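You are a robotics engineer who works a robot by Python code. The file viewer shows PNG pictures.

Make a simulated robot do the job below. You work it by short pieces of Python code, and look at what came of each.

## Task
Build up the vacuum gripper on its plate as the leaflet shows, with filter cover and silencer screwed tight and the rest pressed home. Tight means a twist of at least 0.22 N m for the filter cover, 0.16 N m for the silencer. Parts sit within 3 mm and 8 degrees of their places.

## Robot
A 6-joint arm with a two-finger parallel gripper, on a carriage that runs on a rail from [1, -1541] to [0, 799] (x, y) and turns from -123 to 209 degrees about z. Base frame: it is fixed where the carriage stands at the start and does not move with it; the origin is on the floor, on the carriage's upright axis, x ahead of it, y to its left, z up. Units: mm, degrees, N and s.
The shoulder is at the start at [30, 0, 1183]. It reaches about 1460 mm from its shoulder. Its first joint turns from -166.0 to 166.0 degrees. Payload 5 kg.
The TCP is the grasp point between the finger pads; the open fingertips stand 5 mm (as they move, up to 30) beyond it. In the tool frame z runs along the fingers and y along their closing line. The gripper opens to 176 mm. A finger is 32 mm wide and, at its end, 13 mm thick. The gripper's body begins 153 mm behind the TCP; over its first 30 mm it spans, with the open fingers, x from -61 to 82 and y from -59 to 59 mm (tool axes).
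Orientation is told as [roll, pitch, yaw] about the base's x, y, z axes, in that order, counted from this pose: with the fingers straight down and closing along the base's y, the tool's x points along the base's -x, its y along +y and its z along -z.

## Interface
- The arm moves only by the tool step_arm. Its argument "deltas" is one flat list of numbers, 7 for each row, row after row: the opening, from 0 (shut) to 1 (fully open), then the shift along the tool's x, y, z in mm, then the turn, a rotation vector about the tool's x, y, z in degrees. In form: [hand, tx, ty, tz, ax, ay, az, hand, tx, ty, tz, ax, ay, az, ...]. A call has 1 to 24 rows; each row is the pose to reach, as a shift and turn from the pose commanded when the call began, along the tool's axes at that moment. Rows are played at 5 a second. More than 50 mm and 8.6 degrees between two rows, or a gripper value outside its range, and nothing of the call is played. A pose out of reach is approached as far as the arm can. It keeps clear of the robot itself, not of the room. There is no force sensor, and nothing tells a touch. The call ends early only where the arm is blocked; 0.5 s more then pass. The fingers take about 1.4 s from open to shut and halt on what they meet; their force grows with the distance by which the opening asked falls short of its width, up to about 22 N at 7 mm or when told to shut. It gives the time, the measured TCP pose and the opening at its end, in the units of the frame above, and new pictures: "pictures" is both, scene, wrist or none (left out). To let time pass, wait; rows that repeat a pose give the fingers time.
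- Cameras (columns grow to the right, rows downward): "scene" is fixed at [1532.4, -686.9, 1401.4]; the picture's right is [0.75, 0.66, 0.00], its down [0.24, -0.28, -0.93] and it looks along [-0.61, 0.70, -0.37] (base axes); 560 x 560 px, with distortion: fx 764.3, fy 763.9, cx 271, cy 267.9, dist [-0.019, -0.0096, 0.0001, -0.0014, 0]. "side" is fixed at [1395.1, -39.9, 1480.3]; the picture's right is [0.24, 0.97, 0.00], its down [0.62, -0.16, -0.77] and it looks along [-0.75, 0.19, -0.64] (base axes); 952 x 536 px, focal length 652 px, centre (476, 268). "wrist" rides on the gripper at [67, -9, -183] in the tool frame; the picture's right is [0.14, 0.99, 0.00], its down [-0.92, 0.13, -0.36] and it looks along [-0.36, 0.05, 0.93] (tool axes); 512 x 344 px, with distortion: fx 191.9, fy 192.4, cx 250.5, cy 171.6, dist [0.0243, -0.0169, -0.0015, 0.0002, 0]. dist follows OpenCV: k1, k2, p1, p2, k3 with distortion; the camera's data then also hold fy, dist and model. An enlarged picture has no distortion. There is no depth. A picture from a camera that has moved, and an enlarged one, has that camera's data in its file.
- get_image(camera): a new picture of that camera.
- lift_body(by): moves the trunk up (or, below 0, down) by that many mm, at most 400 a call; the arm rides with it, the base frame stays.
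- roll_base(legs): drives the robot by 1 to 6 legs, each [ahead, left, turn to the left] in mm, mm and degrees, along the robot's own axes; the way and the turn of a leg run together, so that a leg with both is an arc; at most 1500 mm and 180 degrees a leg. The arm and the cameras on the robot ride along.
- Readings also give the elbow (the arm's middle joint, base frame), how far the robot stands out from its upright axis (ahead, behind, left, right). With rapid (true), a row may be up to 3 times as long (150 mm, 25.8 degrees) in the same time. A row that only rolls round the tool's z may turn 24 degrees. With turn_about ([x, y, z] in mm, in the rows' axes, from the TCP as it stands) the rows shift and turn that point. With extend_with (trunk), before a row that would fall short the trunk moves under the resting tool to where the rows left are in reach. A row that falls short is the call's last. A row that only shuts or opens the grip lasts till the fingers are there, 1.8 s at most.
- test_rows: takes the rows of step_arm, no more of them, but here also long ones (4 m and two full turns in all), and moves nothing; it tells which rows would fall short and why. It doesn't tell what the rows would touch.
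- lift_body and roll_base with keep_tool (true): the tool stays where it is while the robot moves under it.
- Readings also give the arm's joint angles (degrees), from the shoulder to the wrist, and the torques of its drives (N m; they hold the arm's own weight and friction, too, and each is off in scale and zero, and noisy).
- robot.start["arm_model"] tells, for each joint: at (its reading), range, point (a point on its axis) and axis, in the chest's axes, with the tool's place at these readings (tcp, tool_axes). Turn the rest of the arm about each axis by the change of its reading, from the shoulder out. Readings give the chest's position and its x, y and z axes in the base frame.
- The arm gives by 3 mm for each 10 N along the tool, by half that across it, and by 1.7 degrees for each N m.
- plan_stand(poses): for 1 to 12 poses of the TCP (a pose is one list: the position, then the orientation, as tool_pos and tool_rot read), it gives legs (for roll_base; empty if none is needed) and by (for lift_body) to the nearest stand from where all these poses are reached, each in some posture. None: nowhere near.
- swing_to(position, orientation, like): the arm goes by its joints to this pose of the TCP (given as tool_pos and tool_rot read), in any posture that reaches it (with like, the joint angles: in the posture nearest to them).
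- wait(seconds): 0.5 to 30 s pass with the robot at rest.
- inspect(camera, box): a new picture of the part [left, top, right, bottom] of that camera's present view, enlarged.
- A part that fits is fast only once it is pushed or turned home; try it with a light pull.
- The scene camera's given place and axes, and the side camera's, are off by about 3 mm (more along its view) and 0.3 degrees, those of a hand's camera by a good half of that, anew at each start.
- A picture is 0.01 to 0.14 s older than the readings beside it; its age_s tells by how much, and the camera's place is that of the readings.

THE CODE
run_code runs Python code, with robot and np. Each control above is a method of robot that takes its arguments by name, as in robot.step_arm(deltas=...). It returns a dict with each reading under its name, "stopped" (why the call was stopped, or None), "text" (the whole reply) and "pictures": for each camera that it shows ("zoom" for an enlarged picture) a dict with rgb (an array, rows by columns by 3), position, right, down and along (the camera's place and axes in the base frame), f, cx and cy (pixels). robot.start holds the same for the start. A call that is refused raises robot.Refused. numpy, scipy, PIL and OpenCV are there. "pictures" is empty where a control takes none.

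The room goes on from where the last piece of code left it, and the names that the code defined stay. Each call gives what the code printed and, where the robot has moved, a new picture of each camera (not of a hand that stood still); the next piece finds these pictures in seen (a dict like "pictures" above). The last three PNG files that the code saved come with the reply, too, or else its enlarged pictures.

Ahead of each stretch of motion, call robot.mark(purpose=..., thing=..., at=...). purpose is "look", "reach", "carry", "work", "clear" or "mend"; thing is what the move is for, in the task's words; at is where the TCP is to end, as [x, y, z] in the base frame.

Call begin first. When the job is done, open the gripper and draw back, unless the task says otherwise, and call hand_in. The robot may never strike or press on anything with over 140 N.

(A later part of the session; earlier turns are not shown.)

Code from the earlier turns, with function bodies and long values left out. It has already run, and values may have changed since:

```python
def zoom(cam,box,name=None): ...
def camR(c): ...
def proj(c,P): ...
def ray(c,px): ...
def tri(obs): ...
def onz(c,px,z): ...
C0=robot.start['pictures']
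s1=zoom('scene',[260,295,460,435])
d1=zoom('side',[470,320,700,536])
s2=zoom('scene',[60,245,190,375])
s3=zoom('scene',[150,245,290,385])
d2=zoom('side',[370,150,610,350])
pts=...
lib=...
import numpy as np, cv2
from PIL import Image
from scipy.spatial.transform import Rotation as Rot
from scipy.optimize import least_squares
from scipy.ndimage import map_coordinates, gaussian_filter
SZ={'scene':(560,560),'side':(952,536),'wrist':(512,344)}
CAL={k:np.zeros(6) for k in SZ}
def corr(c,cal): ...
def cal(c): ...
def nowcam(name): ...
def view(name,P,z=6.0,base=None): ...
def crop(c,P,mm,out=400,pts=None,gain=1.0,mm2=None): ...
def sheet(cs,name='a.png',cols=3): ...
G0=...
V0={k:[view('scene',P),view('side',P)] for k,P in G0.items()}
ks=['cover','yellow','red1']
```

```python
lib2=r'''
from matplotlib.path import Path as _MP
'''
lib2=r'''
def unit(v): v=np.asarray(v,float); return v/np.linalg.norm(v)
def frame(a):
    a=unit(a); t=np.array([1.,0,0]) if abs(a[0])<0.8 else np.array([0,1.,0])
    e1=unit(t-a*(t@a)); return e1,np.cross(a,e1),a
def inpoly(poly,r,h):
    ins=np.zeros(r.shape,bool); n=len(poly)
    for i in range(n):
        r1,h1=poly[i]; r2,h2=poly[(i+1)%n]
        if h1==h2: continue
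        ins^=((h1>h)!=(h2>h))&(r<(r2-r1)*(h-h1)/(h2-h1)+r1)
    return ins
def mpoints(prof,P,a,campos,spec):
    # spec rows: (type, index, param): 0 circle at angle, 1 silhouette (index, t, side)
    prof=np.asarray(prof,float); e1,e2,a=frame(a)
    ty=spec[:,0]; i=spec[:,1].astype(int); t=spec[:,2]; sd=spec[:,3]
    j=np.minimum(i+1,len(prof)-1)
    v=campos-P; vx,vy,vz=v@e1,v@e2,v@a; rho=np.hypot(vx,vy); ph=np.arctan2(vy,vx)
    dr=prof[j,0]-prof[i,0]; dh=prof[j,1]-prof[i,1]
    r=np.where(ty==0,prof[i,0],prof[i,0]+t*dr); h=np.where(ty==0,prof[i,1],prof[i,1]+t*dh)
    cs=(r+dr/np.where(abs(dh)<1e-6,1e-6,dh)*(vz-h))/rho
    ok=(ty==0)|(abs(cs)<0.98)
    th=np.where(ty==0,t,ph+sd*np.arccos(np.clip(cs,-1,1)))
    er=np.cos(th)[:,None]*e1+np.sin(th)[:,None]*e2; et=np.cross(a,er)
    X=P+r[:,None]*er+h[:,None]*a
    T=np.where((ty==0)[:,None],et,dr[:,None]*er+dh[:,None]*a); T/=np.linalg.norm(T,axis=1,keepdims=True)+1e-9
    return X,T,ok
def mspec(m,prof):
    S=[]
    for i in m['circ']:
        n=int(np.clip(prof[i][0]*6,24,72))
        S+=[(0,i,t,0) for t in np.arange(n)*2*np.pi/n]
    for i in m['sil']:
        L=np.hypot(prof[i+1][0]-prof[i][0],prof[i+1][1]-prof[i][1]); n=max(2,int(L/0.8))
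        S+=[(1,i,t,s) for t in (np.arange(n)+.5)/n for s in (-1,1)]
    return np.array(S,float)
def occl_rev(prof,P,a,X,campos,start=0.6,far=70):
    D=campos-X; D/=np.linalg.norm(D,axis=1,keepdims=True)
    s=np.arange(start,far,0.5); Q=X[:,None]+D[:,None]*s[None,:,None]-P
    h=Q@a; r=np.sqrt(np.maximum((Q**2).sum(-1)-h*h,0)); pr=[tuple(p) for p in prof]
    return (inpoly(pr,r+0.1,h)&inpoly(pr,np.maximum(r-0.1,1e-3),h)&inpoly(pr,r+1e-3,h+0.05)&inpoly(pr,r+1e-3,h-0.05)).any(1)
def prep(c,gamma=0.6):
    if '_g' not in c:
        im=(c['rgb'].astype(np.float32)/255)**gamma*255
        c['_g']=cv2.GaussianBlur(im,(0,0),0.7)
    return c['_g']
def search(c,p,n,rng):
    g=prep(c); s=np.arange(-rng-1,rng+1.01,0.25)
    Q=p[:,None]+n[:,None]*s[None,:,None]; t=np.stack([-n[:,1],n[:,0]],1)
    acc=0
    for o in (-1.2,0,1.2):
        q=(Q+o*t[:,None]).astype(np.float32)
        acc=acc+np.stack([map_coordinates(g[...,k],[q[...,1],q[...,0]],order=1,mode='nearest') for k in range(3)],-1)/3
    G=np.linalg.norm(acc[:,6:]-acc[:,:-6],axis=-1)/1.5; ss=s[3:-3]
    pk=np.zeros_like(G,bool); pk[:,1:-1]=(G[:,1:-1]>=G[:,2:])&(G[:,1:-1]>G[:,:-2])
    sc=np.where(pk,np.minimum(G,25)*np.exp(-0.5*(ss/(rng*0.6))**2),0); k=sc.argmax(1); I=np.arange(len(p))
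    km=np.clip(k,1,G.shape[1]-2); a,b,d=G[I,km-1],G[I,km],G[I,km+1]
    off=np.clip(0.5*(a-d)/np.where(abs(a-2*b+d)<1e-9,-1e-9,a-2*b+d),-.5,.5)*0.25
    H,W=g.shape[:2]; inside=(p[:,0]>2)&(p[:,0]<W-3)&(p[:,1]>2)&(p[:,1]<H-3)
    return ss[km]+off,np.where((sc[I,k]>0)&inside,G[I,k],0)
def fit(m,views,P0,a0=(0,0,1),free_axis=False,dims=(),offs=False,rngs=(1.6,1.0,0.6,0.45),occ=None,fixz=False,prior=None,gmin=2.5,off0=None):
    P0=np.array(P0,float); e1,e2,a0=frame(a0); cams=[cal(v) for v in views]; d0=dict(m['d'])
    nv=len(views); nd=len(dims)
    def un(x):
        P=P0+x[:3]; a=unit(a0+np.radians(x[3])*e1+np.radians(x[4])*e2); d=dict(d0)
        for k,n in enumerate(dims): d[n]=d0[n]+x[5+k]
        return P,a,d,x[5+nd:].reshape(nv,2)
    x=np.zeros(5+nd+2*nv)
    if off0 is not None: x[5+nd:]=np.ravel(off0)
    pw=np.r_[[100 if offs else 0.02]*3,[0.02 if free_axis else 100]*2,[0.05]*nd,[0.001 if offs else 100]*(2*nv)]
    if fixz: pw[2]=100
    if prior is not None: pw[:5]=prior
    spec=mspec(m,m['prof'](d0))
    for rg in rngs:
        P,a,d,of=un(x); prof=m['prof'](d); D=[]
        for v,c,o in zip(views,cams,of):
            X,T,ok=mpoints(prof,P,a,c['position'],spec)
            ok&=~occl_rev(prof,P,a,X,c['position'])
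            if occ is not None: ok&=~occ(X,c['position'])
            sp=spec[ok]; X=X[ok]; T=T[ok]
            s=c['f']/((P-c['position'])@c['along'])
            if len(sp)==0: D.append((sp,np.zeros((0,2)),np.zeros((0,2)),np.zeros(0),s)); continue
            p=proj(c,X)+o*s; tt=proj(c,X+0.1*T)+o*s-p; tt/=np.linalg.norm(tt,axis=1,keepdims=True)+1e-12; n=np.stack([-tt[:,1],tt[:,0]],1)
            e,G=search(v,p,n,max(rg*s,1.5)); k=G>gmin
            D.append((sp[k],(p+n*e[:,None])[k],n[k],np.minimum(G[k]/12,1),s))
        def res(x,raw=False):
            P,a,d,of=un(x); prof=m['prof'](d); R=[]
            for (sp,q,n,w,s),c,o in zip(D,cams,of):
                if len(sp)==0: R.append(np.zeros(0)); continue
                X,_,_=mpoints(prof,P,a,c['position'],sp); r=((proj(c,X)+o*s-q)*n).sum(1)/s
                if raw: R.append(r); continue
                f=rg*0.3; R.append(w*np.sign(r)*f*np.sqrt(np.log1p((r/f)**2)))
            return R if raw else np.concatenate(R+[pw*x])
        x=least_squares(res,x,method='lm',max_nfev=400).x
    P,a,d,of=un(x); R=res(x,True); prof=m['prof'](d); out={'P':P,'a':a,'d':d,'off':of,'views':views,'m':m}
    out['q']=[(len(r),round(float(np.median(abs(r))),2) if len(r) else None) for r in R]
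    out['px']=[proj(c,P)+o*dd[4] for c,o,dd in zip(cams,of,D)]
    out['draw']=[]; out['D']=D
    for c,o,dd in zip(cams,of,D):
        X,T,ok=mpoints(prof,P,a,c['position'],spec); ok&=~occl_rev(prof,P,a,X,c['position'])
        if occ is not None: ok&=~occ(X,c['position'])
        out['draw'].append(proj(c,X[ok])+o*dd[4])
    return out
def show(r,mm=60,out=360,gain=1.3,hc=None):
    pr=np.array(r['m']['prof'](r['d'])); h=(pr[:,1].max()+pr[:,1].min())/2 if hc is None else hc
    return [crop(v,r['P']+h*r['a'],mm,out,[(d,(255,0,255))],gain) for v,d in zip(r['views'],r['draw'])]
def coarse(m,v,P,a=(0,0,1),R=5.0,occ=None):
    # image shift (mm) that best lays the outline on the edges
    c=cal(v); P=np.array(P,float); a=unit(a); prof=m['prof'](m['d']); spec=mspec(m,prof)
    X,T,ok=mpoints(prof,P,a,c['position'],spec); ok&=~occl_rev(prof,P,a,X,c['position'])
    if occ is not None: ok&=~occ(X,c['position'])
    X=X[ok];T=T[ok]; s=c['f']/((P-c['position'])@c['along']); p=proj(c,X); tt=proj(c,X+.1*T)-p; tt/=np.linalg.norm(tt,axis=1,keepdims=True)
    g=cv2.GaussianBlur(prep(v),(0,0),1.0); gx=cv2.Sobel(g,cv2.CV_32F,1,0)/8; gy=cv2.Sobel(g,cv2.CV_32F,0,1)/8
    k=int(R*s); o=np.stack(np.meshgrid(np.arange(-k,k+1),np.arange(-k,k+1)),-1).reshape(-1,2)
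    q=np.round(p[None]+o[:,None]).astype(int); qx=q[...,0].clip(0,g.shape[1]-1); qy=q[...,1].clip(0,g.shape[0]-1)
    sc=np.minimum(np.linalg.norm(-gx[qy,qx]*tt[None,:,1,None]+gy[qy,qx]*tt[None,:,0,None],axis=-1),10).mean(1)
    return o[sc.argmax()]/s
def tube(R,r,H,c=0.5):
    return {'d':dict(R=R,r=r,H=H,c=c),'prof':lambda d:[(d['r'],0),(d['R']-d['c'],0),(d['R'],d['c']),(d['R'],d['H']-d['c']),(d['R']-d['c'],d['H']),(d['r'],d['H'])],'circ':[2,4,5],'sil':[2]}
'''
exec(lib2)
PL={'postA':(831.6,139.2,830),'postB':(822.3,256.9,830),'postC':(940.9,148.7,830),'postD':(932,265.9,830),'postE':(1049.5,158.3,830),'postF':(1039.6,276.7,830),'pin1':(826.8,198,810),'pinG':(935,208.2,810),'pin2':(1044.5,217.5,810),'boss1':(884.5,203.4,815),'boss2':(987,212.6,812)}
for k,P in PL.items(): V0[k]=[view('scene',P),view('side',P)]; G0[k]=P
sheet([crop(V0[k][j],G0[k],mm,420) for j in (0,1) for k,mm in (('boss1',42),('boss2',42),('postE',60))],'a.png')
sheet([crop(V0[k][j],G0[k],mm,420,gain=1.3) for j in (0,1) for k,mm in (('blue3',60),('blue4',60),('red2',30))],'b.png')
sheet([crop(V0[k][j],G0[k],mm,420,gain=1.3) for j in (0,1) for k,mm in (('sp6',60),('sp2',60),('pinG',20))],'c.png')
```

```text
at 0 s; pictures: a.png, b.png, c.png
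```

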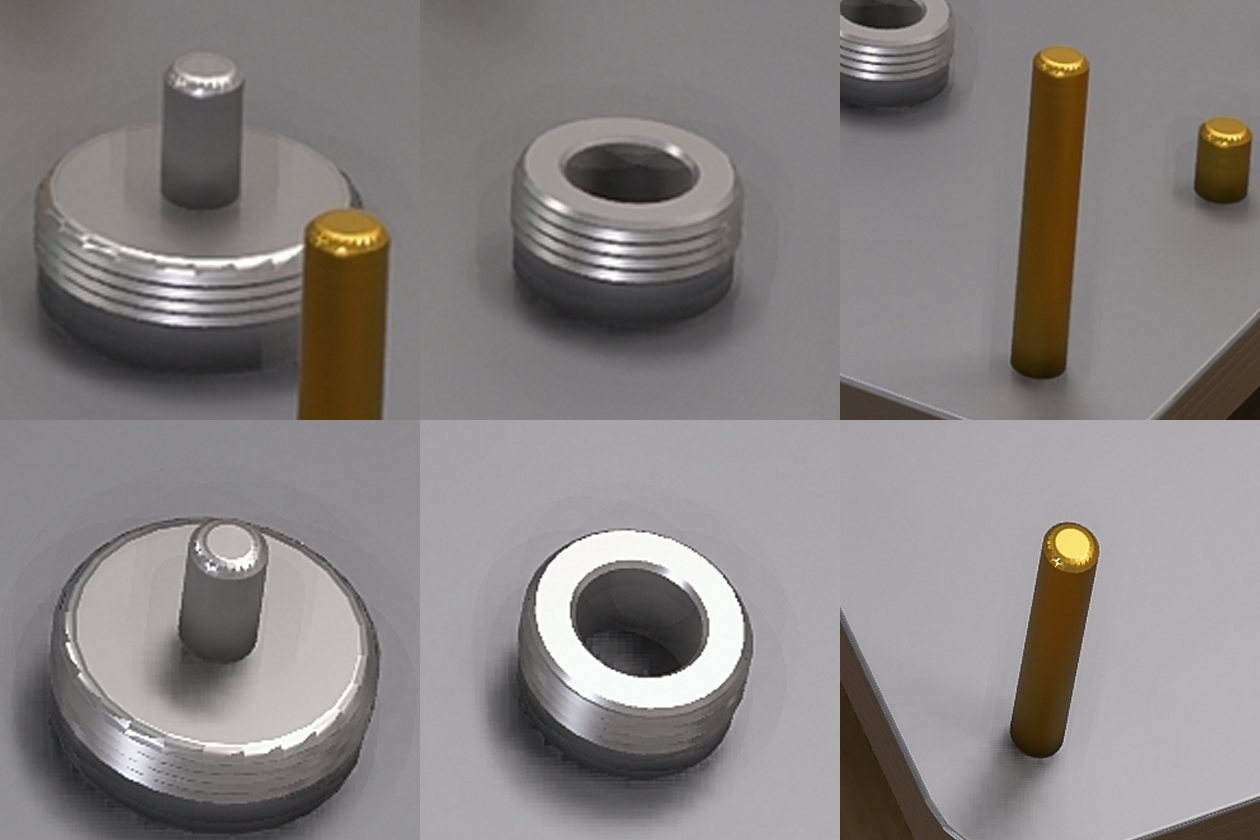

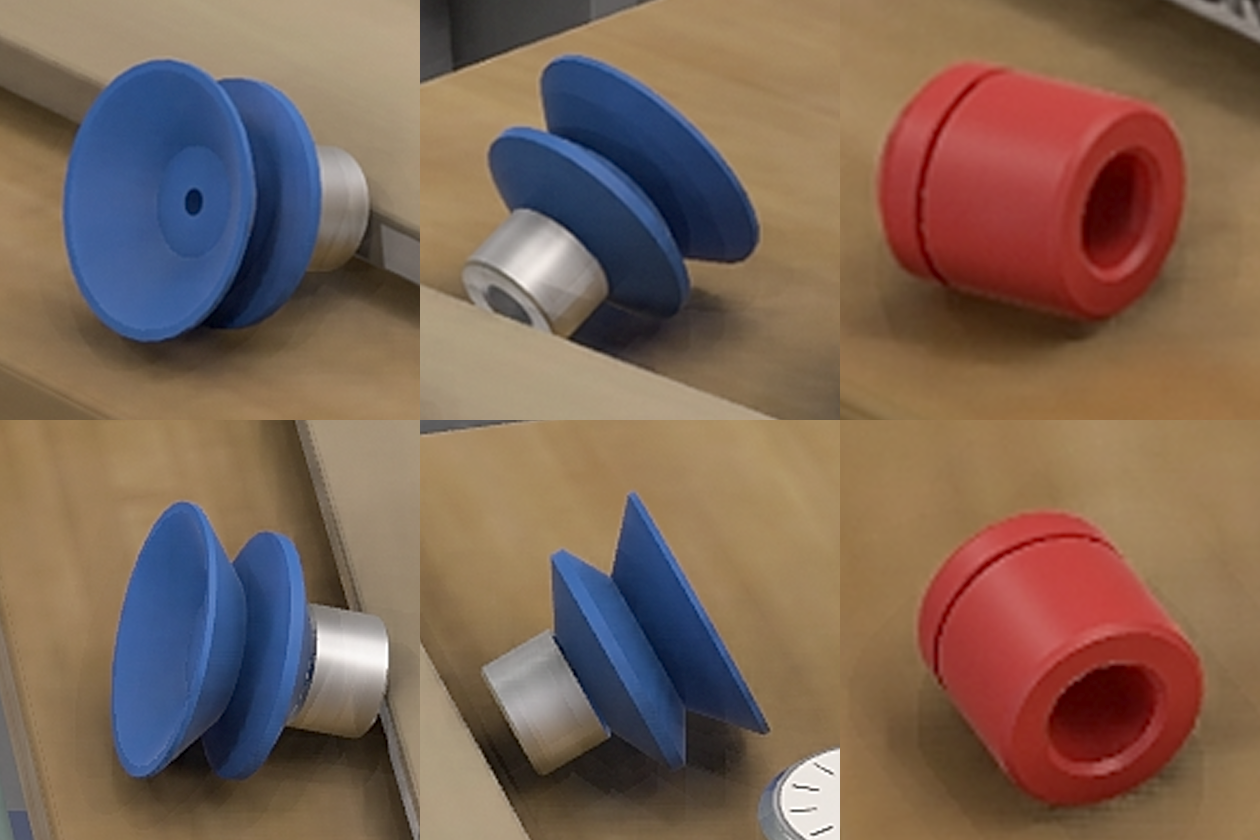

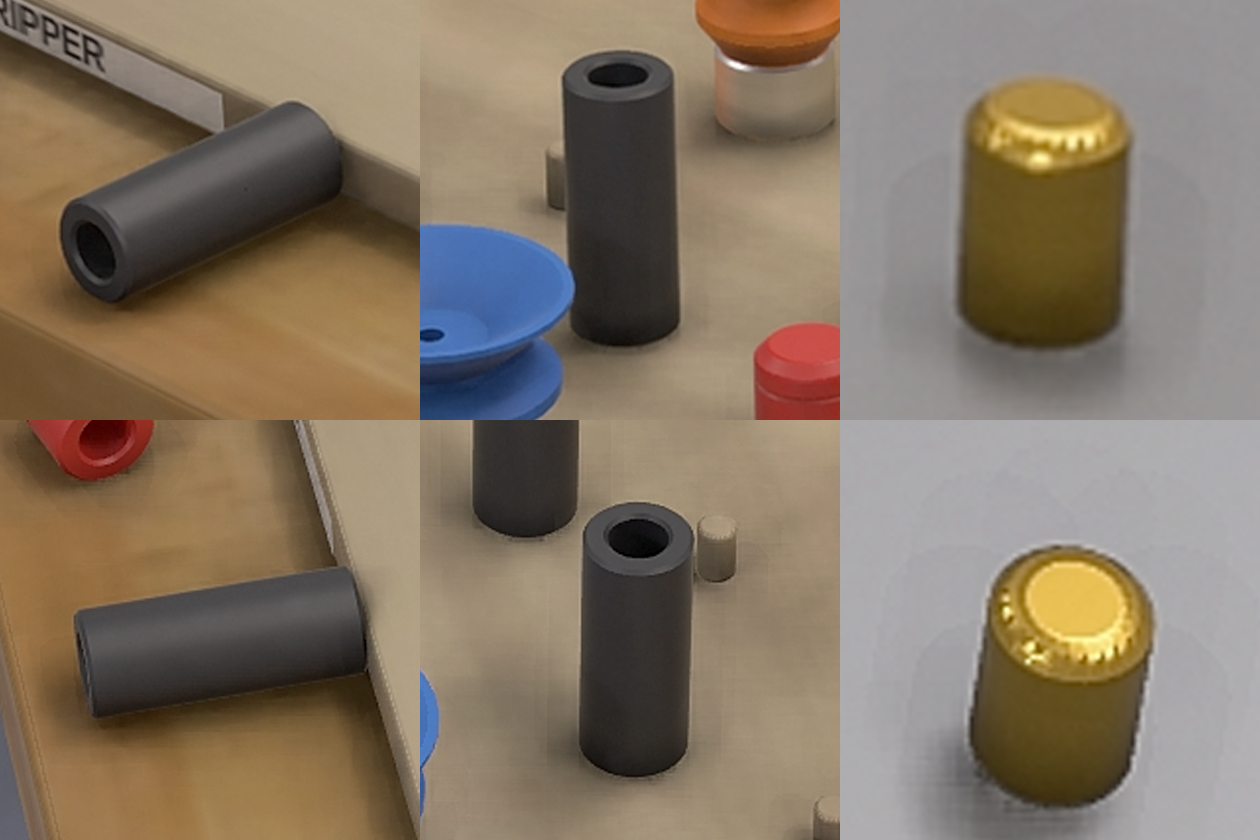

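```python
M={}
M['sp']=tube(8,4.4,40)
M['white']=tube(11,4.5,24)
M['ring']=tube(21,16.5,4,0.5); M['ring']['prof']=lambda d:[(d['r'],0),(d['R']-.5,0),(d['R'],.5),(d['R'],d['H']-.5),(d['R']-.5,d['H']),(d['r'],d['H'])]; M['ring']['circ']=[0,2,4,5]
M['tanring']=tube(11,7,5,0.3)
M['brass']={'d':dict(R=6,H=28,c=0.8),'prof':lambda d:[(0,0),(d['R']-.5,0),(d['R'],.5),(d['R'],d['H']-d['c']),(d['R']-d['c'],d['H']),(0,d['H'])],'circ':[2,3,4],'sil':[2]}
def pinm(H): return {'d':dict(R=4,H=H,c=1.5),'prof':lambda d:[(0,0),(d['R'],0),(d['R'],d['H']-d['c']),(d['R']-d['c'],d['H']),(0,d['H'])],'circ':[1,2,3],'sil':[1]}
M['post']=pinm(50); M['pin']=pinm(10)
M['red']={'d':dict(R=8,H=16,c=2,r=4.4),'prof':lambda d:[(0,11),(d['r'],11),(d['r'],0),(d['R']-.5,0),(d['R'],.5),(d['R'],d['H']-d['c']),(d['R']-d['c'],d['H']),(0,d['H'])],'circ':[2,4,5,6],'sil':[4]}
def cupm(R,Rb,Rw):
    return {'d':dict(R=R,Rb=Rb,Rw=Rw,Rn=9,hn=12,hb=17.5,hw=23,H=32),'prof':lambda d:[(0,10),(4.5,10),(4.5,0),(d['Rn']-.5,0),(d['Rn'],.5),(d['Rn'],d['hn']),(d['Rn']-1,d['hn']),(d['Rb'],d['hb']-.8),(d['Rb'],d['hb']+.8),(d['Rw'],d['hw']),(d['R'],d['H']-.8),(d['R'],d['H']),(d['R']-1.3,d['H']),(d['Rw']-2,d['hw']+1.5),(0,d['hw']+1.5)],'circ':[4,7,8,11],'sil':[4,6,8,9]}
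M['blue']=cupm(20,18,11); M['or']=cupm(13,11.7,7)
M['gauge']={'d':dict(R=18,Rn=12,hn=11,H=26,c=2,Rd=15.3),'prof':lambda d:[(0,0),(d['Rn'],0),(d['Rn'],d['hn']),(d['R'],d['hn']),(d['R'],d['H']-d['c']),(d['R']-d['c'],d['H']),(d['Rd'],d['H']),(0,d['H'])],'circ':[1,3,4,6],'sil':[1,3]}
def capm(R,H,hr): return {'d':dict(R=R,Rr=R+.8,H=H,c=2,hr=hr),'prof':lambda d:[(0,0),(d['Rr'],0),(d['Rr'],d['hr']),(d['R'],d['hr']),(d['R'],d['H']-d['c']),(d['R']-d['c'],d['H']),(0,d['H'])],'circ':[1,3,4,5],'sil':[1,3]}
M['cover']=capm(20,42,38); M['yellow']=capm(15,44,37)
M['boss1']={'d':dict(R=16,hb=12,H=25,Rt=14.5),'prof':lambda d:[(0,0),(d['R'],0),(d['R'],d['hb']-1.5),(d['Rt'],d['hb']),(4,d['hb']),(4,d['H']-1.5),(2.5,d['H']),(0,d['H'])],'circ':[1,3,4,7-1],'sil':[1,4]}
M['boss2']={'d':dict(R=11.3,H=11,r=6.5,Rt=10.3),'prof':lambda d:[(d['r'],0),(d['R'],0),(d['R'],d['H']-1),(d['Rt'],d['H']),(d['r'],d['H'])],'circ':[1,3,4],'sil':[1]}
def mk(k):
    for n in ('tanring','sp','blue','or','post','pin','red'):
        if k.startswith(n): return M[n]
    return M[k]
F0={}
def first(k,zb,dims=()):
    m=mk(k); P=np.array([G0[k][0],G0[k][1],zb])
    o=[coarse(m,v,P) for v in V0[k]]
    r=fit(m,V0[k],P,dims=dims,offs=True,off0=o); F0[k]=r
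    print(k,r['off'].ravel(),r['q'],{n:round(r['d'][n],2) for n in dims}); return r
for k in ('sp1','sp2','sp3','sp4','sp5'): first(k,765.5,('R','r','H'))
first('white',765.5,('R','r','H')); first('ring',765.5,('R','r','H')); first('brass',765.5,('R','H')); first('red1',765.5,('R','H','c')); first('tanring',765.5,('R','r','H'))
for k in ('blue1','blue2','or1','or2'): first(k,765.5,('R','Rb','Rn','hb','H'))
first('gauge',755,('R','Rn','hn','H','c','Rd')); first('yellow',765.5,('R','Rr','H','hr','c'))
for k in 'ABCDEF': first('post'+k,804.5,('R','H'))
for k in ('pin1','pinG','pin2'): first(k,804.5,('R','H'))
first('boss1',804.5,('R','hb','H','Rt')); first('boss2',804.5,('R','H','r','Rt'))
sheet(sum([show(F0[k],55,300) for k in ('blue2','or2','gauge','yellow','boss1','boss2')],[]),'a.png',4)
```

```text
sp1 [-1.38 -1.53  1.11  1.66] [(192, 0.05), (185, 0.03)] {'R': np.float64(7.86), 'r': np.float64(4.12), 'H': np.float64(39.46)}
sp2 [-1.27 -1.16  0.76  1.7 ] [(187, 0.05), (189, 0.03)] {'R': np.float64(7.85), 'r': np.float64(4.15), 'H': np.float64(39.55)}
sp3 [-1.12 -1.8   1.18  0.99] [(191, 0.05), (188, 0.04)] {'R': np.float64(7.86), 'r': np.float64(4.13), 'H': np.float64(39.52)}
sp4 [-1.74 -2.73  1.49  0.36] [(190, 0.05), (166, 0.05)] {'R': np.float64(7.83), 'r': np.float64(4.1), 'H': np.float64(39.48)}
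sp5 [-1.46 -2.28  1.31  1.15] [(192, 0.04), (184, 0.04)] {'R': np.float64(7.82), 'r': np.float64(4.08), 'H': np.float64(39.59)}
white [-1.69 -1.36  0.9   2.69] [(178, 0.06), (180, 0.08)] {'R': np.float64(11.0), 'r': np.float64(4.34), 'H': np.float64(25.15)}
ring [-1.68 -2.31  1.41  2.05] [(219, 0.09), (214, 0.07)] {'R': np.float64(21.4), 'r': np.float64(16.45), 'H': np.float64(3.07)}
brass [-1.92 -1.53  0.97  2.85] [(138, 0.08), (142, 0.05)] {'R': np.float64(5.87), 'H': np.float64(28.07)}
red1 [-1.32 -1.26  0.81  1.45] [(127, 0.08), (140, 0.06)] {'R': np.float64(7.8), 'H': np.float64(17.16), 'c': np.float64(2.01)}
tanring [-1.67 -0.7   0.49  2.74] [(142, 0.1), (146, 0.07)] {'R': np.float64(11.23), 'r': np.float64(6.88), 'H': np.float64(5.47)}
blue1 [-1.3  -0.87  0.74  3.4 ] [(254, 0.07), (214, 0.07)] {'R': np.float64(19.92), 'Rb': np.float64(17.89), 'Rn': np.float64(8.86), 'hb': np.float64(17.93), 'H': np.float64(31.92)}
blue2 [-1.26 -0.64  0.43  2.38] [(222, 0.08), (178, 0.07)] {'R': np.float64(19.88), 'Rb': np.float64(17.9), 'Rn': np.float64(8.9), 'hb': np.float64(17.95), 'H': np.float64(31.88)}
or1 [-1.12 -0.96  0.47  3.11] [(255, 0.08), (245, 0.09)] {'R': np.float64(12.94), 'Rb': np.float64(11.61), 'Rn': np.float64(8.89), 'hb': np.float64(18.17), 'H': np.float64(32.08)}
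or2 [-1.18 -1.06  0.69  2.45] [(253, 0.06), (242, 0.09)] {'R': np.float64(12.93), 'Rb': np.float64(11.58), 'Rn': np.float64(8.92), 'hb': np.float64(18.26), 'H': np.float64(32.18)}
gauge [-1.49 -1.27  1.24  2.96] [(239, 0.06), (237, 0.05)] {'R': np.float64(17.86), 'Rn': np.float64(11.48), 'hn': np.float64(11.57), 'H': np.float64(26.83), 'c': np.float64(2.31), 'Rd': np.float64(14.94)}
yellow [-1.4  -2.99  1.16  0.32] [(290, 0.08), (307, 0.07)] {'R': np.float64(14.7), 'Rr': np.float64(15.54), 'H': np.float64(42.81), 'hr': np.float64(35.58), 'c': np.float64(1.4)}
postA [-0.94 -0.37  0.9   1.81] [(175, 0.04), (182, 0.04)] {'R': np.float64(3.88), 'H': np.float64(50.93)}
postB [-1.17 -1.42  1.19  0.86] [(174, 0.03), (182, 0.03)] {'R': np.float64(3.89), 'H': np.float64(50.81)}
postC [-0.7  -0.31  0.67  1.28] [(173, 0.02), (182, 0.03)] {'R': np.float64(3.92), 'H': np.float64(50.88)}
postD [-1.19 -1.77  1.09  0.01] [(173, 0.05), (182, 0.04)] {'R': np.float64(3.88), 'H': np.float64(50.9)}
postE [-0.07 -0.05  0.52  1.34] [(175, 0.02), (181, 0.04)] {'R': np.float64(3.91), 'H': np.float64(50.88)}
postF [-0.43 -0.73  0.19  0.99] [(174, 0.03), (182, 0.05)] {'R': np.float64(3.89), 'H': np.float64(50.73)}
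pin1 [-0.89 -0.82  1.15  1.27] [(74, 0.06), (82, 0.04)] {'R': np.float64(3.92), 'H': np.float64(11.11)}
pinG [-0.3  -0.2   0.59  1.82] [(73, 0.05), (81, 0.02)] {'R': np.float64(3.92), 'H': np.float64(11.13)}
pin2 [-0.23 -0.34  0.36  1.09] [(74, 0.04), (82, 0.03)] {'R': np.float64(3.91), 'H': np.float64(11.12)}
boss1 [-1.08 -0.88  0.64  0.72] [(159, 0.09), (201, 0.09)] {'R': np.float64(16.25), 'hb': np.float64(11.85), 'H': np.float64(24.79), 'Rt': np.float64(14.65)}
boss2 [-0.32 -1.03  0.53  0.7 ] [(144, 0.18), (152, 0.07)] {'R': np.float64(11.32), 'H': np.float64(10.6), 'r': np.float64(6.18), 'Rt': np.float64(10.31)}
at 0 s; pictures: a.png
```

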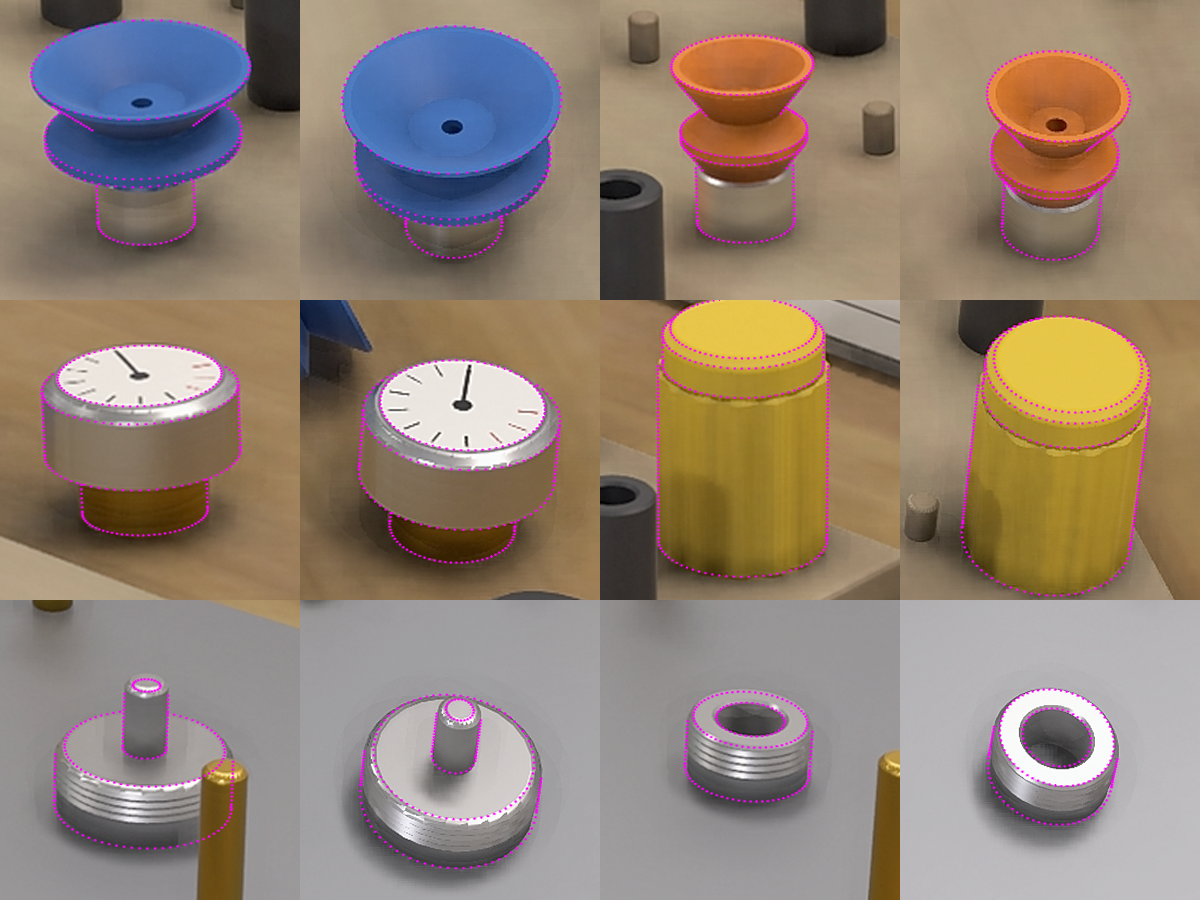

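```python
R0=np.diag([-1.,1,-1])
def toolR(rpy): return Rot.from_euler('xyz',rpy,degrees=True).as_matrix()@R0
def rpyof(R): return Rot.from_matrix(R@R0.T).as_euler('xyz',degrees=True)
st=robot.start; Pt=np.array(st['tool_pos']); Rt=toolR(st['tool_rot'])
a=zoom('side',[60,10,360,280]); b=zoom('scene',[0,70,200,270])
for n,pa,pb in (('capRd',(634,391),(398,451)),('capRp',(623,316),(393,351))):
    P,e=tri([(a,pa),(b,pb)]); print(n,Rt.T@(P-Pt),e)
cs=[]
for sy in (-1,1):
    P=Pt+Rt@np.array([-10,sy*95,-25.])
    cs+=[crop(view('side',P,4),P,110,450),crop(view('scene',P,4),P,110,450),crop(view('wrist',P,2.5),P,110,450)]
sheet(cs,'a.png',3)
```

```text
capRd [-15.72 101.41 -43.57] [1.52, 1.52]
capRp [-15.43 102.81 -93.24] [1.98, 1.98]
at 0 s; pictures: a.png
```

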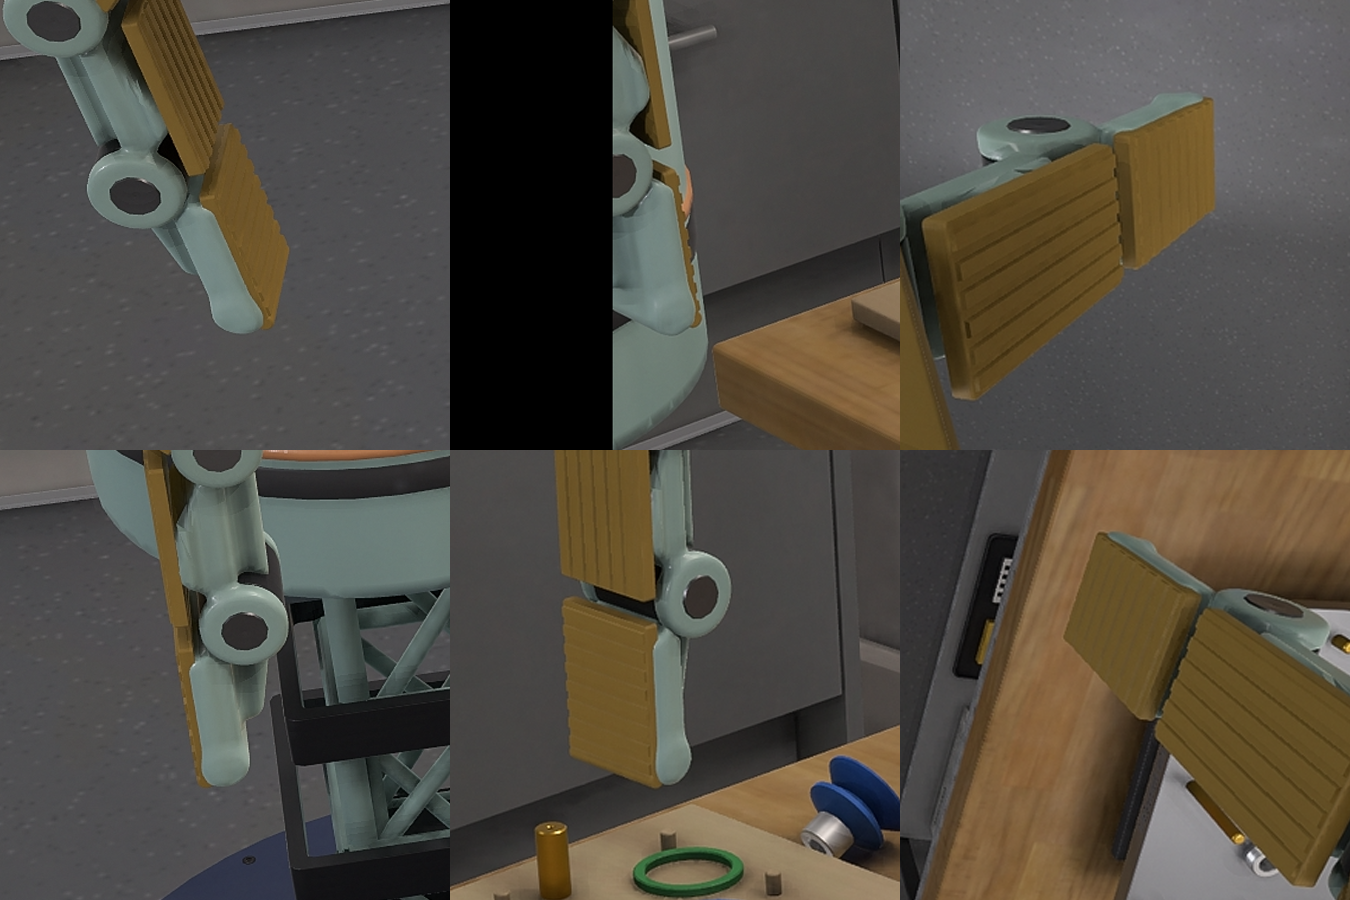

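```python
for k in ('sp','white','ring','brass','red','tanring','blue','or','gauge','yellow','post','pin','boss1','boss2'):
    rs=[r for n,r in F0.items() if mk(n) is M[k]]
    for n in M[k]['d']: M[k]['d'][n]=float(np.mean([r['d'][n] for r in rs]))
M['cap']={'d':dict(R=5.7),'prof':lambda d:[(0,-.05),(d['R'],-.05),(d['R'],0),(0,0)],'circ':[2],'sil':[]}
OBS=[]   # (kind,key,camdict,px,extra)
def lite(v): return {k:x for k,x in v.items() if k not in('rgb','_g')}
def obs_static(k,v,P,R=5,m=None):
    m=m or mk(k); o=coarse(m,v,P,R=R); r=fit(m,[v],P,offs=True,off0=[o]); return r
wb=nowcam('wrist'); cs=[]
for k,r in list(F0.items()):
    for v in V0[k]:
        rr=obs_static(k,v,r['P']); OBS.append(('s',k,lite(v),rr['px'][0],None))
    if k in ('sp1','sp2','sp3','sp4','sp5','or1','or2','blue2','red1','tanring','yellow','postB','postE'):
        v=view('wrist',r['P']+[0,0,15],base=wb); rr=obs_static(k,v,r['P'],R=8); print(k,rr['off'],rr['q']); cs+=show(rr,70,200)
        OBS.append(('s',k,lite(v),rr['px'][0],None))
sheet(cs,'a.png',7)
cs=[]
def obs_caps(st,guess,cams=('scene','side','wrist'),R=5,sel=None,draw=None):
    Pt=np.array(st['tool_pos']); Rt=toolR(st['tool_rot']); out=[]
    for name in cams:
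        base=nowcam(name); cc=cal(base)
        for sy in (-1,1):
            v=None
            for j in (0,1):
                sx=np.sign((cc['position']-Pt)@Rt[:,0]); p=guess(sx,sy,j); P=Pt+Rt@p; a=Rt[:,0]*sx
                if unit(cc['position']-P)@a<0.25: continue
                u=proj(cc,P); W,H=SZ[name]
                if not(6<u[0]<W-6 and 6<u[1]<H-6): continue
                v=view(name,P,base=base)
                o=coarse(M['cap'],v,P,a,R=R); r=fit(M['cap'],[v],P,a,offs=True,off0=[o],dims=('R',),rngs=(1.0,.7,.5))
                if draw is not None: draw+=show(r,30,160)
                print(name,sx,sy,j,r['off'].ravel(),r['q'],round(r['d']['R'],2))
                out.append(('c',(sx,sy,j),lite(v),r['px'][0],dict(P=Pt,R=Rt,w=st['grip_width'],t=st['clock'])))
    return out
oc=obs_caps(st,lambda sx,sy,j:np.array([sx*17,sy*102,-44-50*j]),draw=cs)
sheet(cs,'b.png',6)
```

```text
sp1 [[7.87 0.99]] [(175, 0.07)]
sp2 [[7.76 0.75]] [(183, 0.05)]
sp3 [[ 9.04 -0.32]] [(185, 0.07)]
sp4 [[ 9.92 -0.98]] [(177, 0.07)]
sp5 [[8.8  0.13]] [(175, 0.07)]
red1 [[8.03 0.11]] [(141, 0.07)]
tanring [[5.94 3.41]] [(139, 0.12)]
blue2 [[7.2  1.36]] [(137, 0.12)]
or1 [[5.44 3.13]] [(236, 0.15)]
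or2 [[7.15 1.27]] [(225, 0.12)]
yellow [[ 7.93 -1.17]] [(210, 0.23)]
postB [[ 7.12 -3.46]] [(159, 0.18)]
postE [[ 8.53 -1.78]] [(174, 0.21)]
scene -1.0 -1 0 [3.32 3.62] [(15, 0.18)] 5.79
scene -1.0 1 0 [-2.62 -0.87] [(34, 0.05)] 5.46
scene -1.0 1 1 [-1.65 -1.18] [(34, 0.04)] 5.47
side -1.0 -1 0 [-1.34 -3.92] [(15, 0.09)] 5.82
side -1.0 -1 1 [-4.09 -4.99] [(23, 0.16)] 6.15
side -1.0 1 0 [0.11 2.14] [(34, 0.04)] 5.41
side -1.0 1 1 [1.49 2.39] [(34, 0.04)] 5.41
wrist 1.0 -1 0 [ 1.17 -1.93] [(34, 0.09)] 5.5
wrist 1.0 -1 1 [ 0.47 -2.35] [(34, 0.08)] 5.44
wrist 1.0 1 0 [ 4.83 -2.  ] [(27, 0.07)] 6.69
wrist 1.0 1 1 [ 5.64 -2.65] [(28, 0.1)] 6.06
at 0 s; pictures: a.png, b.png
```

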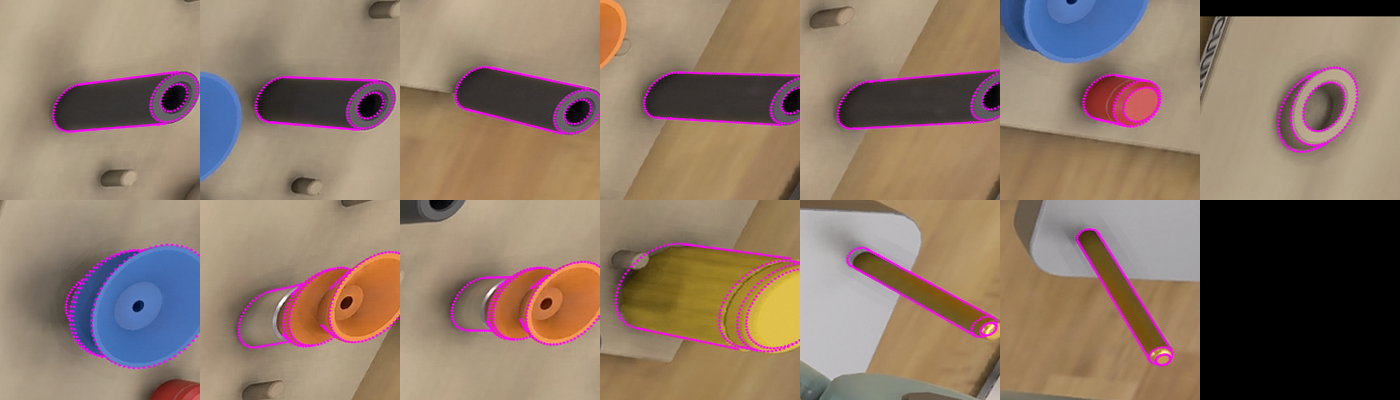

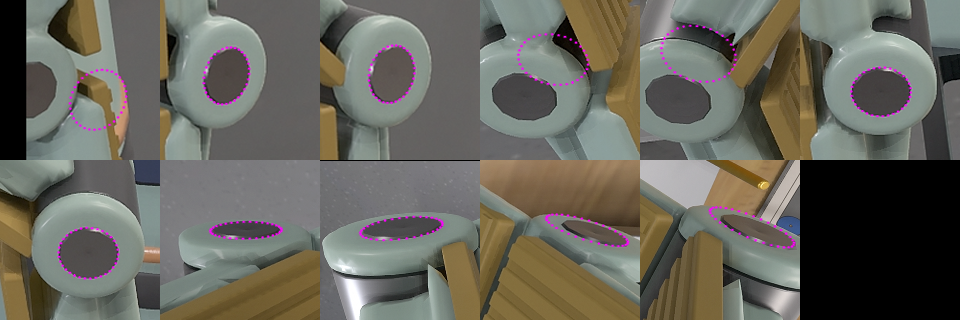

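```python
OBS+= [oc[i] for i in (1,2,5,6,7,8)]
GRP={k:('plate' if k in PL else 'table' if k=='gauge' else 'tray') for k in F0}
ST={k:F0[k]['P'].copy() for k in F0}
GEO=dict(xc=18.,yo=14.,L=50.,yp=0.); ZD={}
def BA(verbose=True):
    keys=sorted({o[1] for o in OBS if o[0]=='s'}); grps=sorted({GRP[k] for k in keys})
    ts=sorted({o[4]['t'] for o in OBS if o[4] is not None}); 
    idx={}; x0=[]; pr=[]; mu=[]
    def add(n,v,s,m=None):
        v=np.atleast_1d(np.array(v,float)); idx[n]=slice(len(x0),len(x0)+len(v)); x0.extend(v); pr.extend(np.broadcast_to(s,v.shape)); mu.extend(v if m is None else np.broadcast_to(m,v.shape))
    for c in ('scene','side'): add(c,CAL[c],[.3,.3,.3,3,3,6],0)
    add('wrist',CAL['wrist'],[.2,.2,.2,2,2,3],0)
    for k in keys: add(k,ST[k][:2],1e3)
    for g in grps: add('z'+g,np.mean([ST[k][2] for k in keys if GRP[k]==g]),1e3)
    add('geo',[GEO['xc'],GEO['yo'],GEO['L'],GEO['yp']],[5,5,2,1])
    for t in ts: add(('T',t),np.zeros(6),[.08,.08,.08,.35,.35,.35]); add(('g',t),[ZD.get(t,-30),0,0],[50,1.0,0.3])
    x0=np.array(x0); pr=np.array(pr); mu=np.array(mu)
    def res(x):
        out=[]
        for kind,k,c,px,e in OBS:
            cc=corr(c,x[idx[c['name']]])
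            if kind=='s': P=np.r_[x[idx[k]],x[idx['z'+GRP[k]]]]
            else:
                xc,yo,L,yp=x[idx['geo']]; zd,dw,dy=x[idx[('g',e['t'])]]; sx,sy,j=k
                P=e['P']+e['R']@np.array([sx*xc,sy*((e['w']+dw)/2+yo+j*yp)+dy,zd-L*j])
            if e is not None:
                T=x[idx[('T',e['t'])]]; dR=Rot.from_rotvec(np.radians(T[:3]))
                if c['name']=='wrist':
                    if kind=='s': P=e['P']+dR.inv().apply(P-e['P']-T[3:])
                else: P=e['P']+T[3:]+dR.apply(P-e['P'])
            s=cc['f']/((P-cc['position'])@cc['along'])
            out.append((proj(cc,P)-px)/s)
        return np.array(out)
    def f(x):
        r=res(x).ravel()/0.12; r=np.sign(r)*2*np.sqrt(np.log1p((r/2)**2))
        return np.r_[r,(x-mu)/pr]
    x=least_squares(lambda x:np.r_[res(x).ravel()/0.2,(x-mu)/pr],x0,method='lm',max_nfev=3000).x
    S=least_squares(f,x,method='lm',max_nfev=4000); x=S.x; r=res(x)
    sd=np.sqrt(np.diag(np.linalg.inv(S.jac.T@S.jac)))
    for c in CAL: CAL[c]=x[idx[c]].copy()
    for k in keys: ST[k]=np.r_[x[idx[k]],x[idx['z'+GRP[k]]]]
    GEO.update(zip(('xc','yo','L','yp'),x[idx['geo']]))
    for t in ts: ZD[t]=x[idx[('g',t)]][0]
    if verbose:
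        for c in CAL: print(c,CAL[c],'sd',sd[idx[c]])
        print('geo',x[idx['geo']],{g:(x[idx['z'+g]],sd[idx['z'+g]]) for g in grps})
        for t in ts: print(t,[o[4]['w'] for o in OBS if o[4] and o[4]['t']==t][0],x[idx[('T',t)]],x[idx[('g',t)]])
        print('rms',np.sqrt((r**2).mean()),[(o[1],o[2]['name'],q) for o,q in zip(OBS,r) if np.abs(q).max()>0.45])
        print('sd boss1',sd[idx['boss1']],'sd ring',sd[idx['ring']])
e0=oc[0][4]
OBS=[(a,b,c,d,e0 if c['name']=='wrist' else e) for a,b,c,d,e in OBS]
BA()
M['cap']['d']['R']=5.45
def capguess(w,zd): return lambda sx,sy,j:np.array([sx*GEO['xc'],sy*(w/2+GEO['yo']),zd-GEO['L']*j])
cs=[]; oc=obs_caps(st,capguess(176.1,ZD[0.0]),R=4,draw=cs); sheet(cs,'b.png',6)
```

```text
scene [ 0.13 -0.24 -0.03  0.27  0.12  6.84] sd [0.03 0.11 0.05 1.9  1.81 4.22]
side [ 0.08 -0.1  -0.02  3.22 -0.99 -1.5 ] sd [0.04 0.09 0.08 1.56 1.62 3.27]
wrist [-0.01  0.11 -0.07 -3.47  0.58  0.81] sd [0.08 0.09 0.12 0.55 0.77 1.8 ]
geo [17.17 17.87 49.88  1.26] {'plate': (array([800.45]), array([2.42])), 'table': (array([750.67]), array([2.6])), 'tray': (array([762.32]), array([2.54]))}
0.0 176.1 [ 0.    0.01 -0.01  0.01 -0.06 -0.  ] [-41.06   0.08   0.03]
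rms 0.2927472960572109 [('yellow', 'wrist', array([ 2.06, -0.  ])), ('postB', 'wrist', array([2.18, 1.55])), ('boss2', 'scene', array([-0.33,  0.58]))]
sd boss1 [1.17 1.67] sd ring [2.01 2.34]
scene -1.0 1 0 [ 0.01 -0.02] [(32, 0.04)] 5.43
scene -1.0 1 1 [ 0.97 -0.26] [(32, 0.04)] 5.45
side -1.0 -1 0 [ 0.57 -0.17] [(32, 0.05)] 5.45
side -1.0 -1 1 [-0.71  0.06] [(32, 0.05)] 5.46
side -1.0 1 0 [0.   0.01] [(32, 0.03)] 5.44
side -1.0 1 1 [ 1.31 -0.1 ] [(32, 0.04)] 5.45
wrist 1.0 -1 0 [0.   0.04] [(32, 0.11)] 5.61
wrist 1.0 -1 1 [-1.35 -0.14] [(32, 0.1)] 5.66
wrist 1.0 1 0 [0.17 0.14] [(31, 0.1)] 5.75
wrist 1.0 1 1 [ 1.5  -0.02] [(32, 0.04)] 5.2
at 0 s; pictures: b.png
```

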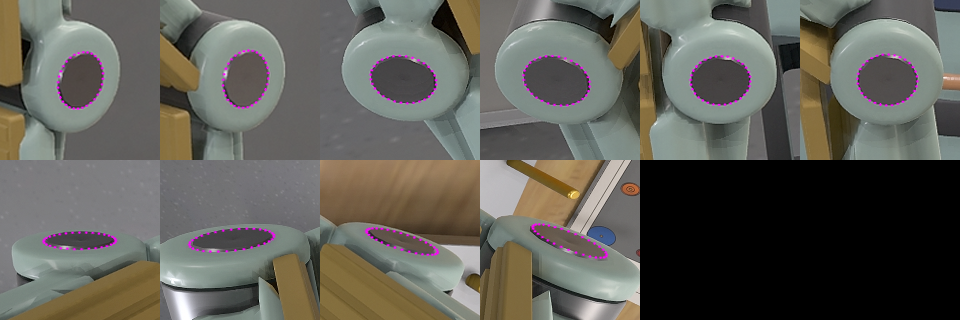

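```python
OBS=[o for o in OBS if o[0]=='s' and o[2]['name']!='wrist' and o[1]!='boss2']+oc
for k in ('sp1','sp2','sp3','sp4','sp5','or1','or2','blue2','red1','tanring','yellow','postB','postE'):
    v=view('wrist',ST[k]+[0,0,15],base=wb); rr=obs_static(k,v,ST[k],R=2); OBS.append(('s',k,lite(v),rr['px'][0],e0))
BA()
def place(m,views,P,a=(0,0,1),R=4,occ=None,**kw):
    P=np.array(P,float); obs=[]
    for v in views:
        o=coarse(m,v,P,a,R=R,occ=occ); c=cal(v); s=c['f']/((P-c['position'])@c['along']); obs.append((c,proj(c,P)+o*s))
    P1=tri(obs)[0] if len(views)>1 else P
    return fit(m,views,P1,a,occ=occ,**kw)
def sheetpt(k,j,mm,out,px,G=None):
    # pixel in an earlier crop (made before calibration) -> (camera, pixel in the zoom)
    v=V0[k][j]; u=proj(v,G0[k]); s=v['f']/((np.asarray(G0[k])-v['position'])@v['along']); kk=out/(mm*s)
    return cal(v),u+(np.array(px)-out/2)/kk
def ends(k,mm,b0,b1,t0,t1):
    B=tri([sheetpt(k,0,mm,420,b0),sheetpt(k,1,mm,420,b1)]); T=tri([sheetpt(k,0,mm,420,t0),sheetpt(k,1,mm,420,t1)]); print(k,B,T,np.linalg.norm(T[0]-B[0])); return B[0],unit(T[0]-B[0])
LY={}
for k,mm,b0,b1,t0,t1 in (('blue3',60,(335,207),(368,255),(159,200),(162,220)),('blue4',60,(88,300),(92,302),(231,158),(280,192)),('red2',30,(282,210),(272,292),(100,165),(170,185)),('sp6',60,(310,145),(355,198),(95,250),(83,243)),('cover',70,(183,297),(170,280),(221,80),(272,118))):
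    P,a=ends(k,mm,b0,b1,t0,t1)
    r=fit(mk(k),V0[k],P,a,free_axis=True,rngs=(3,2,1.5,1,.7,.5),dims=('R','Rr','H','hr','c') if k=='cover' else ()); LY[k]=r
    print(k,r['P'],np.round(r['a'],3).tolist(),r['q'],r['d'] if k=='cover' else '')
sheet(sum([show(LY[k],60,280) for k in LY],[]),'a.png',4)
r=place(M['boss2'],V0['boss2'],[*ST['pinG'][:2]+(ST['pin2'][:2]-ST['pinG'][:2])*0.4727,ST['pinG'][2]],R=1); print('boss2',r['P'],r['q'])
for k in ST: print(k,ST[k])
```

```text
scene [ 0.13 -0.26 -0.04 -0.12  0.26  5.51] sd [0.03 0.07 0.04 1.53 1.79 4.09]
side [ 0.08 -0.12 -0.03  3.04 -1.   -2.31] sd [0.03 0.07 0.05 1.43 1.56 3.14]
wrist [-0.1   0.06 -0.09 -3.73  0.95  1.23] sd [0.07 0.04 0.03 0.35 0.75 1.74]
geo [16.97 17.71 49.85  1.24] {'plate': (array([800.01]), array([2.4])), 'table': (array([750.2]), array([2.58])), 'tray': (array([761.86]), array([2.52]))}
0.0 176.1 [-0.03 -0.02 -0.    0.   -0.05 -0.01] [-41.06  -0.     0.04]
rms 0.09753618619624373 [('yellow', 'wrist', array([-0.02, -0.85]))]
sd boss1 [0.91 1.65] sd ring [1.91 2.13]
blue3 (array([416.49,  83.24, 760.41]), [0.34, 0.34]) (array([416.37,  54.23, 771.96]), [0.13, 0.13]) 31.227544496760565
blue3 [415.26  83.31 759.47] [0.021, -0.921, 0.39] [(202, 0.06), (278, 0.11)] 
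blue4 (array([333.67, 331.71, 758.79]), [0.47, 0.47]) (array([333.63, 359.52, 772.59]), [0.01, 0.01]) 31.046633290618942
blue4 [333.22 331.53 757.78] [0.002, 0.889, 0.458] [(225, 0.1), (235, 0.09)] 
red2 (array([514.91,  56.23, 757.29]), [0.13, 0.13]) (array([501.48,  50.94, 758.03]), [0.25, 0.25]) 14.451028123717263
red2 [515.68  55.76 756.94] [-0.956, -0.288, 0.056] [(126, 0.15), (134, 0.1)] 
sp6 (array([566.18,  83.48, 759.02]), [0.14, 0.14]) (array([565.77,  44.16, 758.13]), [0.16, 0.16]) 39.33739603480034
sp6 [565.24  83.68 758.01] [0.003, -1.0, -0.009] [(183, 0.11), (185, 0.11)] 
cover (array([497.99, 336.48, 761.68]), [2.3, 2.3]) (array([494.9 , 352.  , 793.12]), [0.2, 0.2]) 35.205017731107745
cover [499.94 334.81 759.04] [-0.21, 0.527, 0.824] [(164, 0.04), (141, 0.19)] {'R': np.float64(18.094139886550682), 'Rr': np.float64(20.802232607671066), 'H': np.float64(44.426222403560175), 'c': np.float64(4.560317837385826), 'hr': np.float64(35.56551782715876)}
boss2 [988.32 218.51 801.25] [(139, 0.12), (145, 0.1)]
sp1 [589.07 179.91 761.86]
sp2 [644.05 181.77 761.86]
sp3 [702.95 243.56 761.86]
sp4 [622.29 317.48 761.86]
sp5 [572.47 314.55 761.86]
white [362.14 160.47 761.86]
ring [325.22 273.41 761.86]
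brass [301.75 228.26 761.86]
red1 [690.93 171.65 761.86]
tanring [486.28 124.14 761.86]
blue1 [424.52 204.06 761.86]
blue2 [660.88 127.88 761.86]
or1 [525.66 274.64 761.86]
or2 [613.38 244.54 761.86]
gauge [394.   366.74 750.2 ]
yellow [679.65 305.98 761.86]
postA [832.39 145.13 800.01]
postB [822.12 264.45 800.01]
postC [941.77 154.5  800.01]
postD [931.53 273.73 800.01]
postE [1051.1   163.83  800.01]
postF [1040.92  283.03  800.01]
pin1 [827.23 204.75 800.01]
pinG [936.56 214.12 800.01]
pin2 [1045.91  223.48  800.01]
boss1 [884.61 209.91 800.01]
boss2 [987.53 218.91 800.45]
at 0 s; pictures: a.png
```

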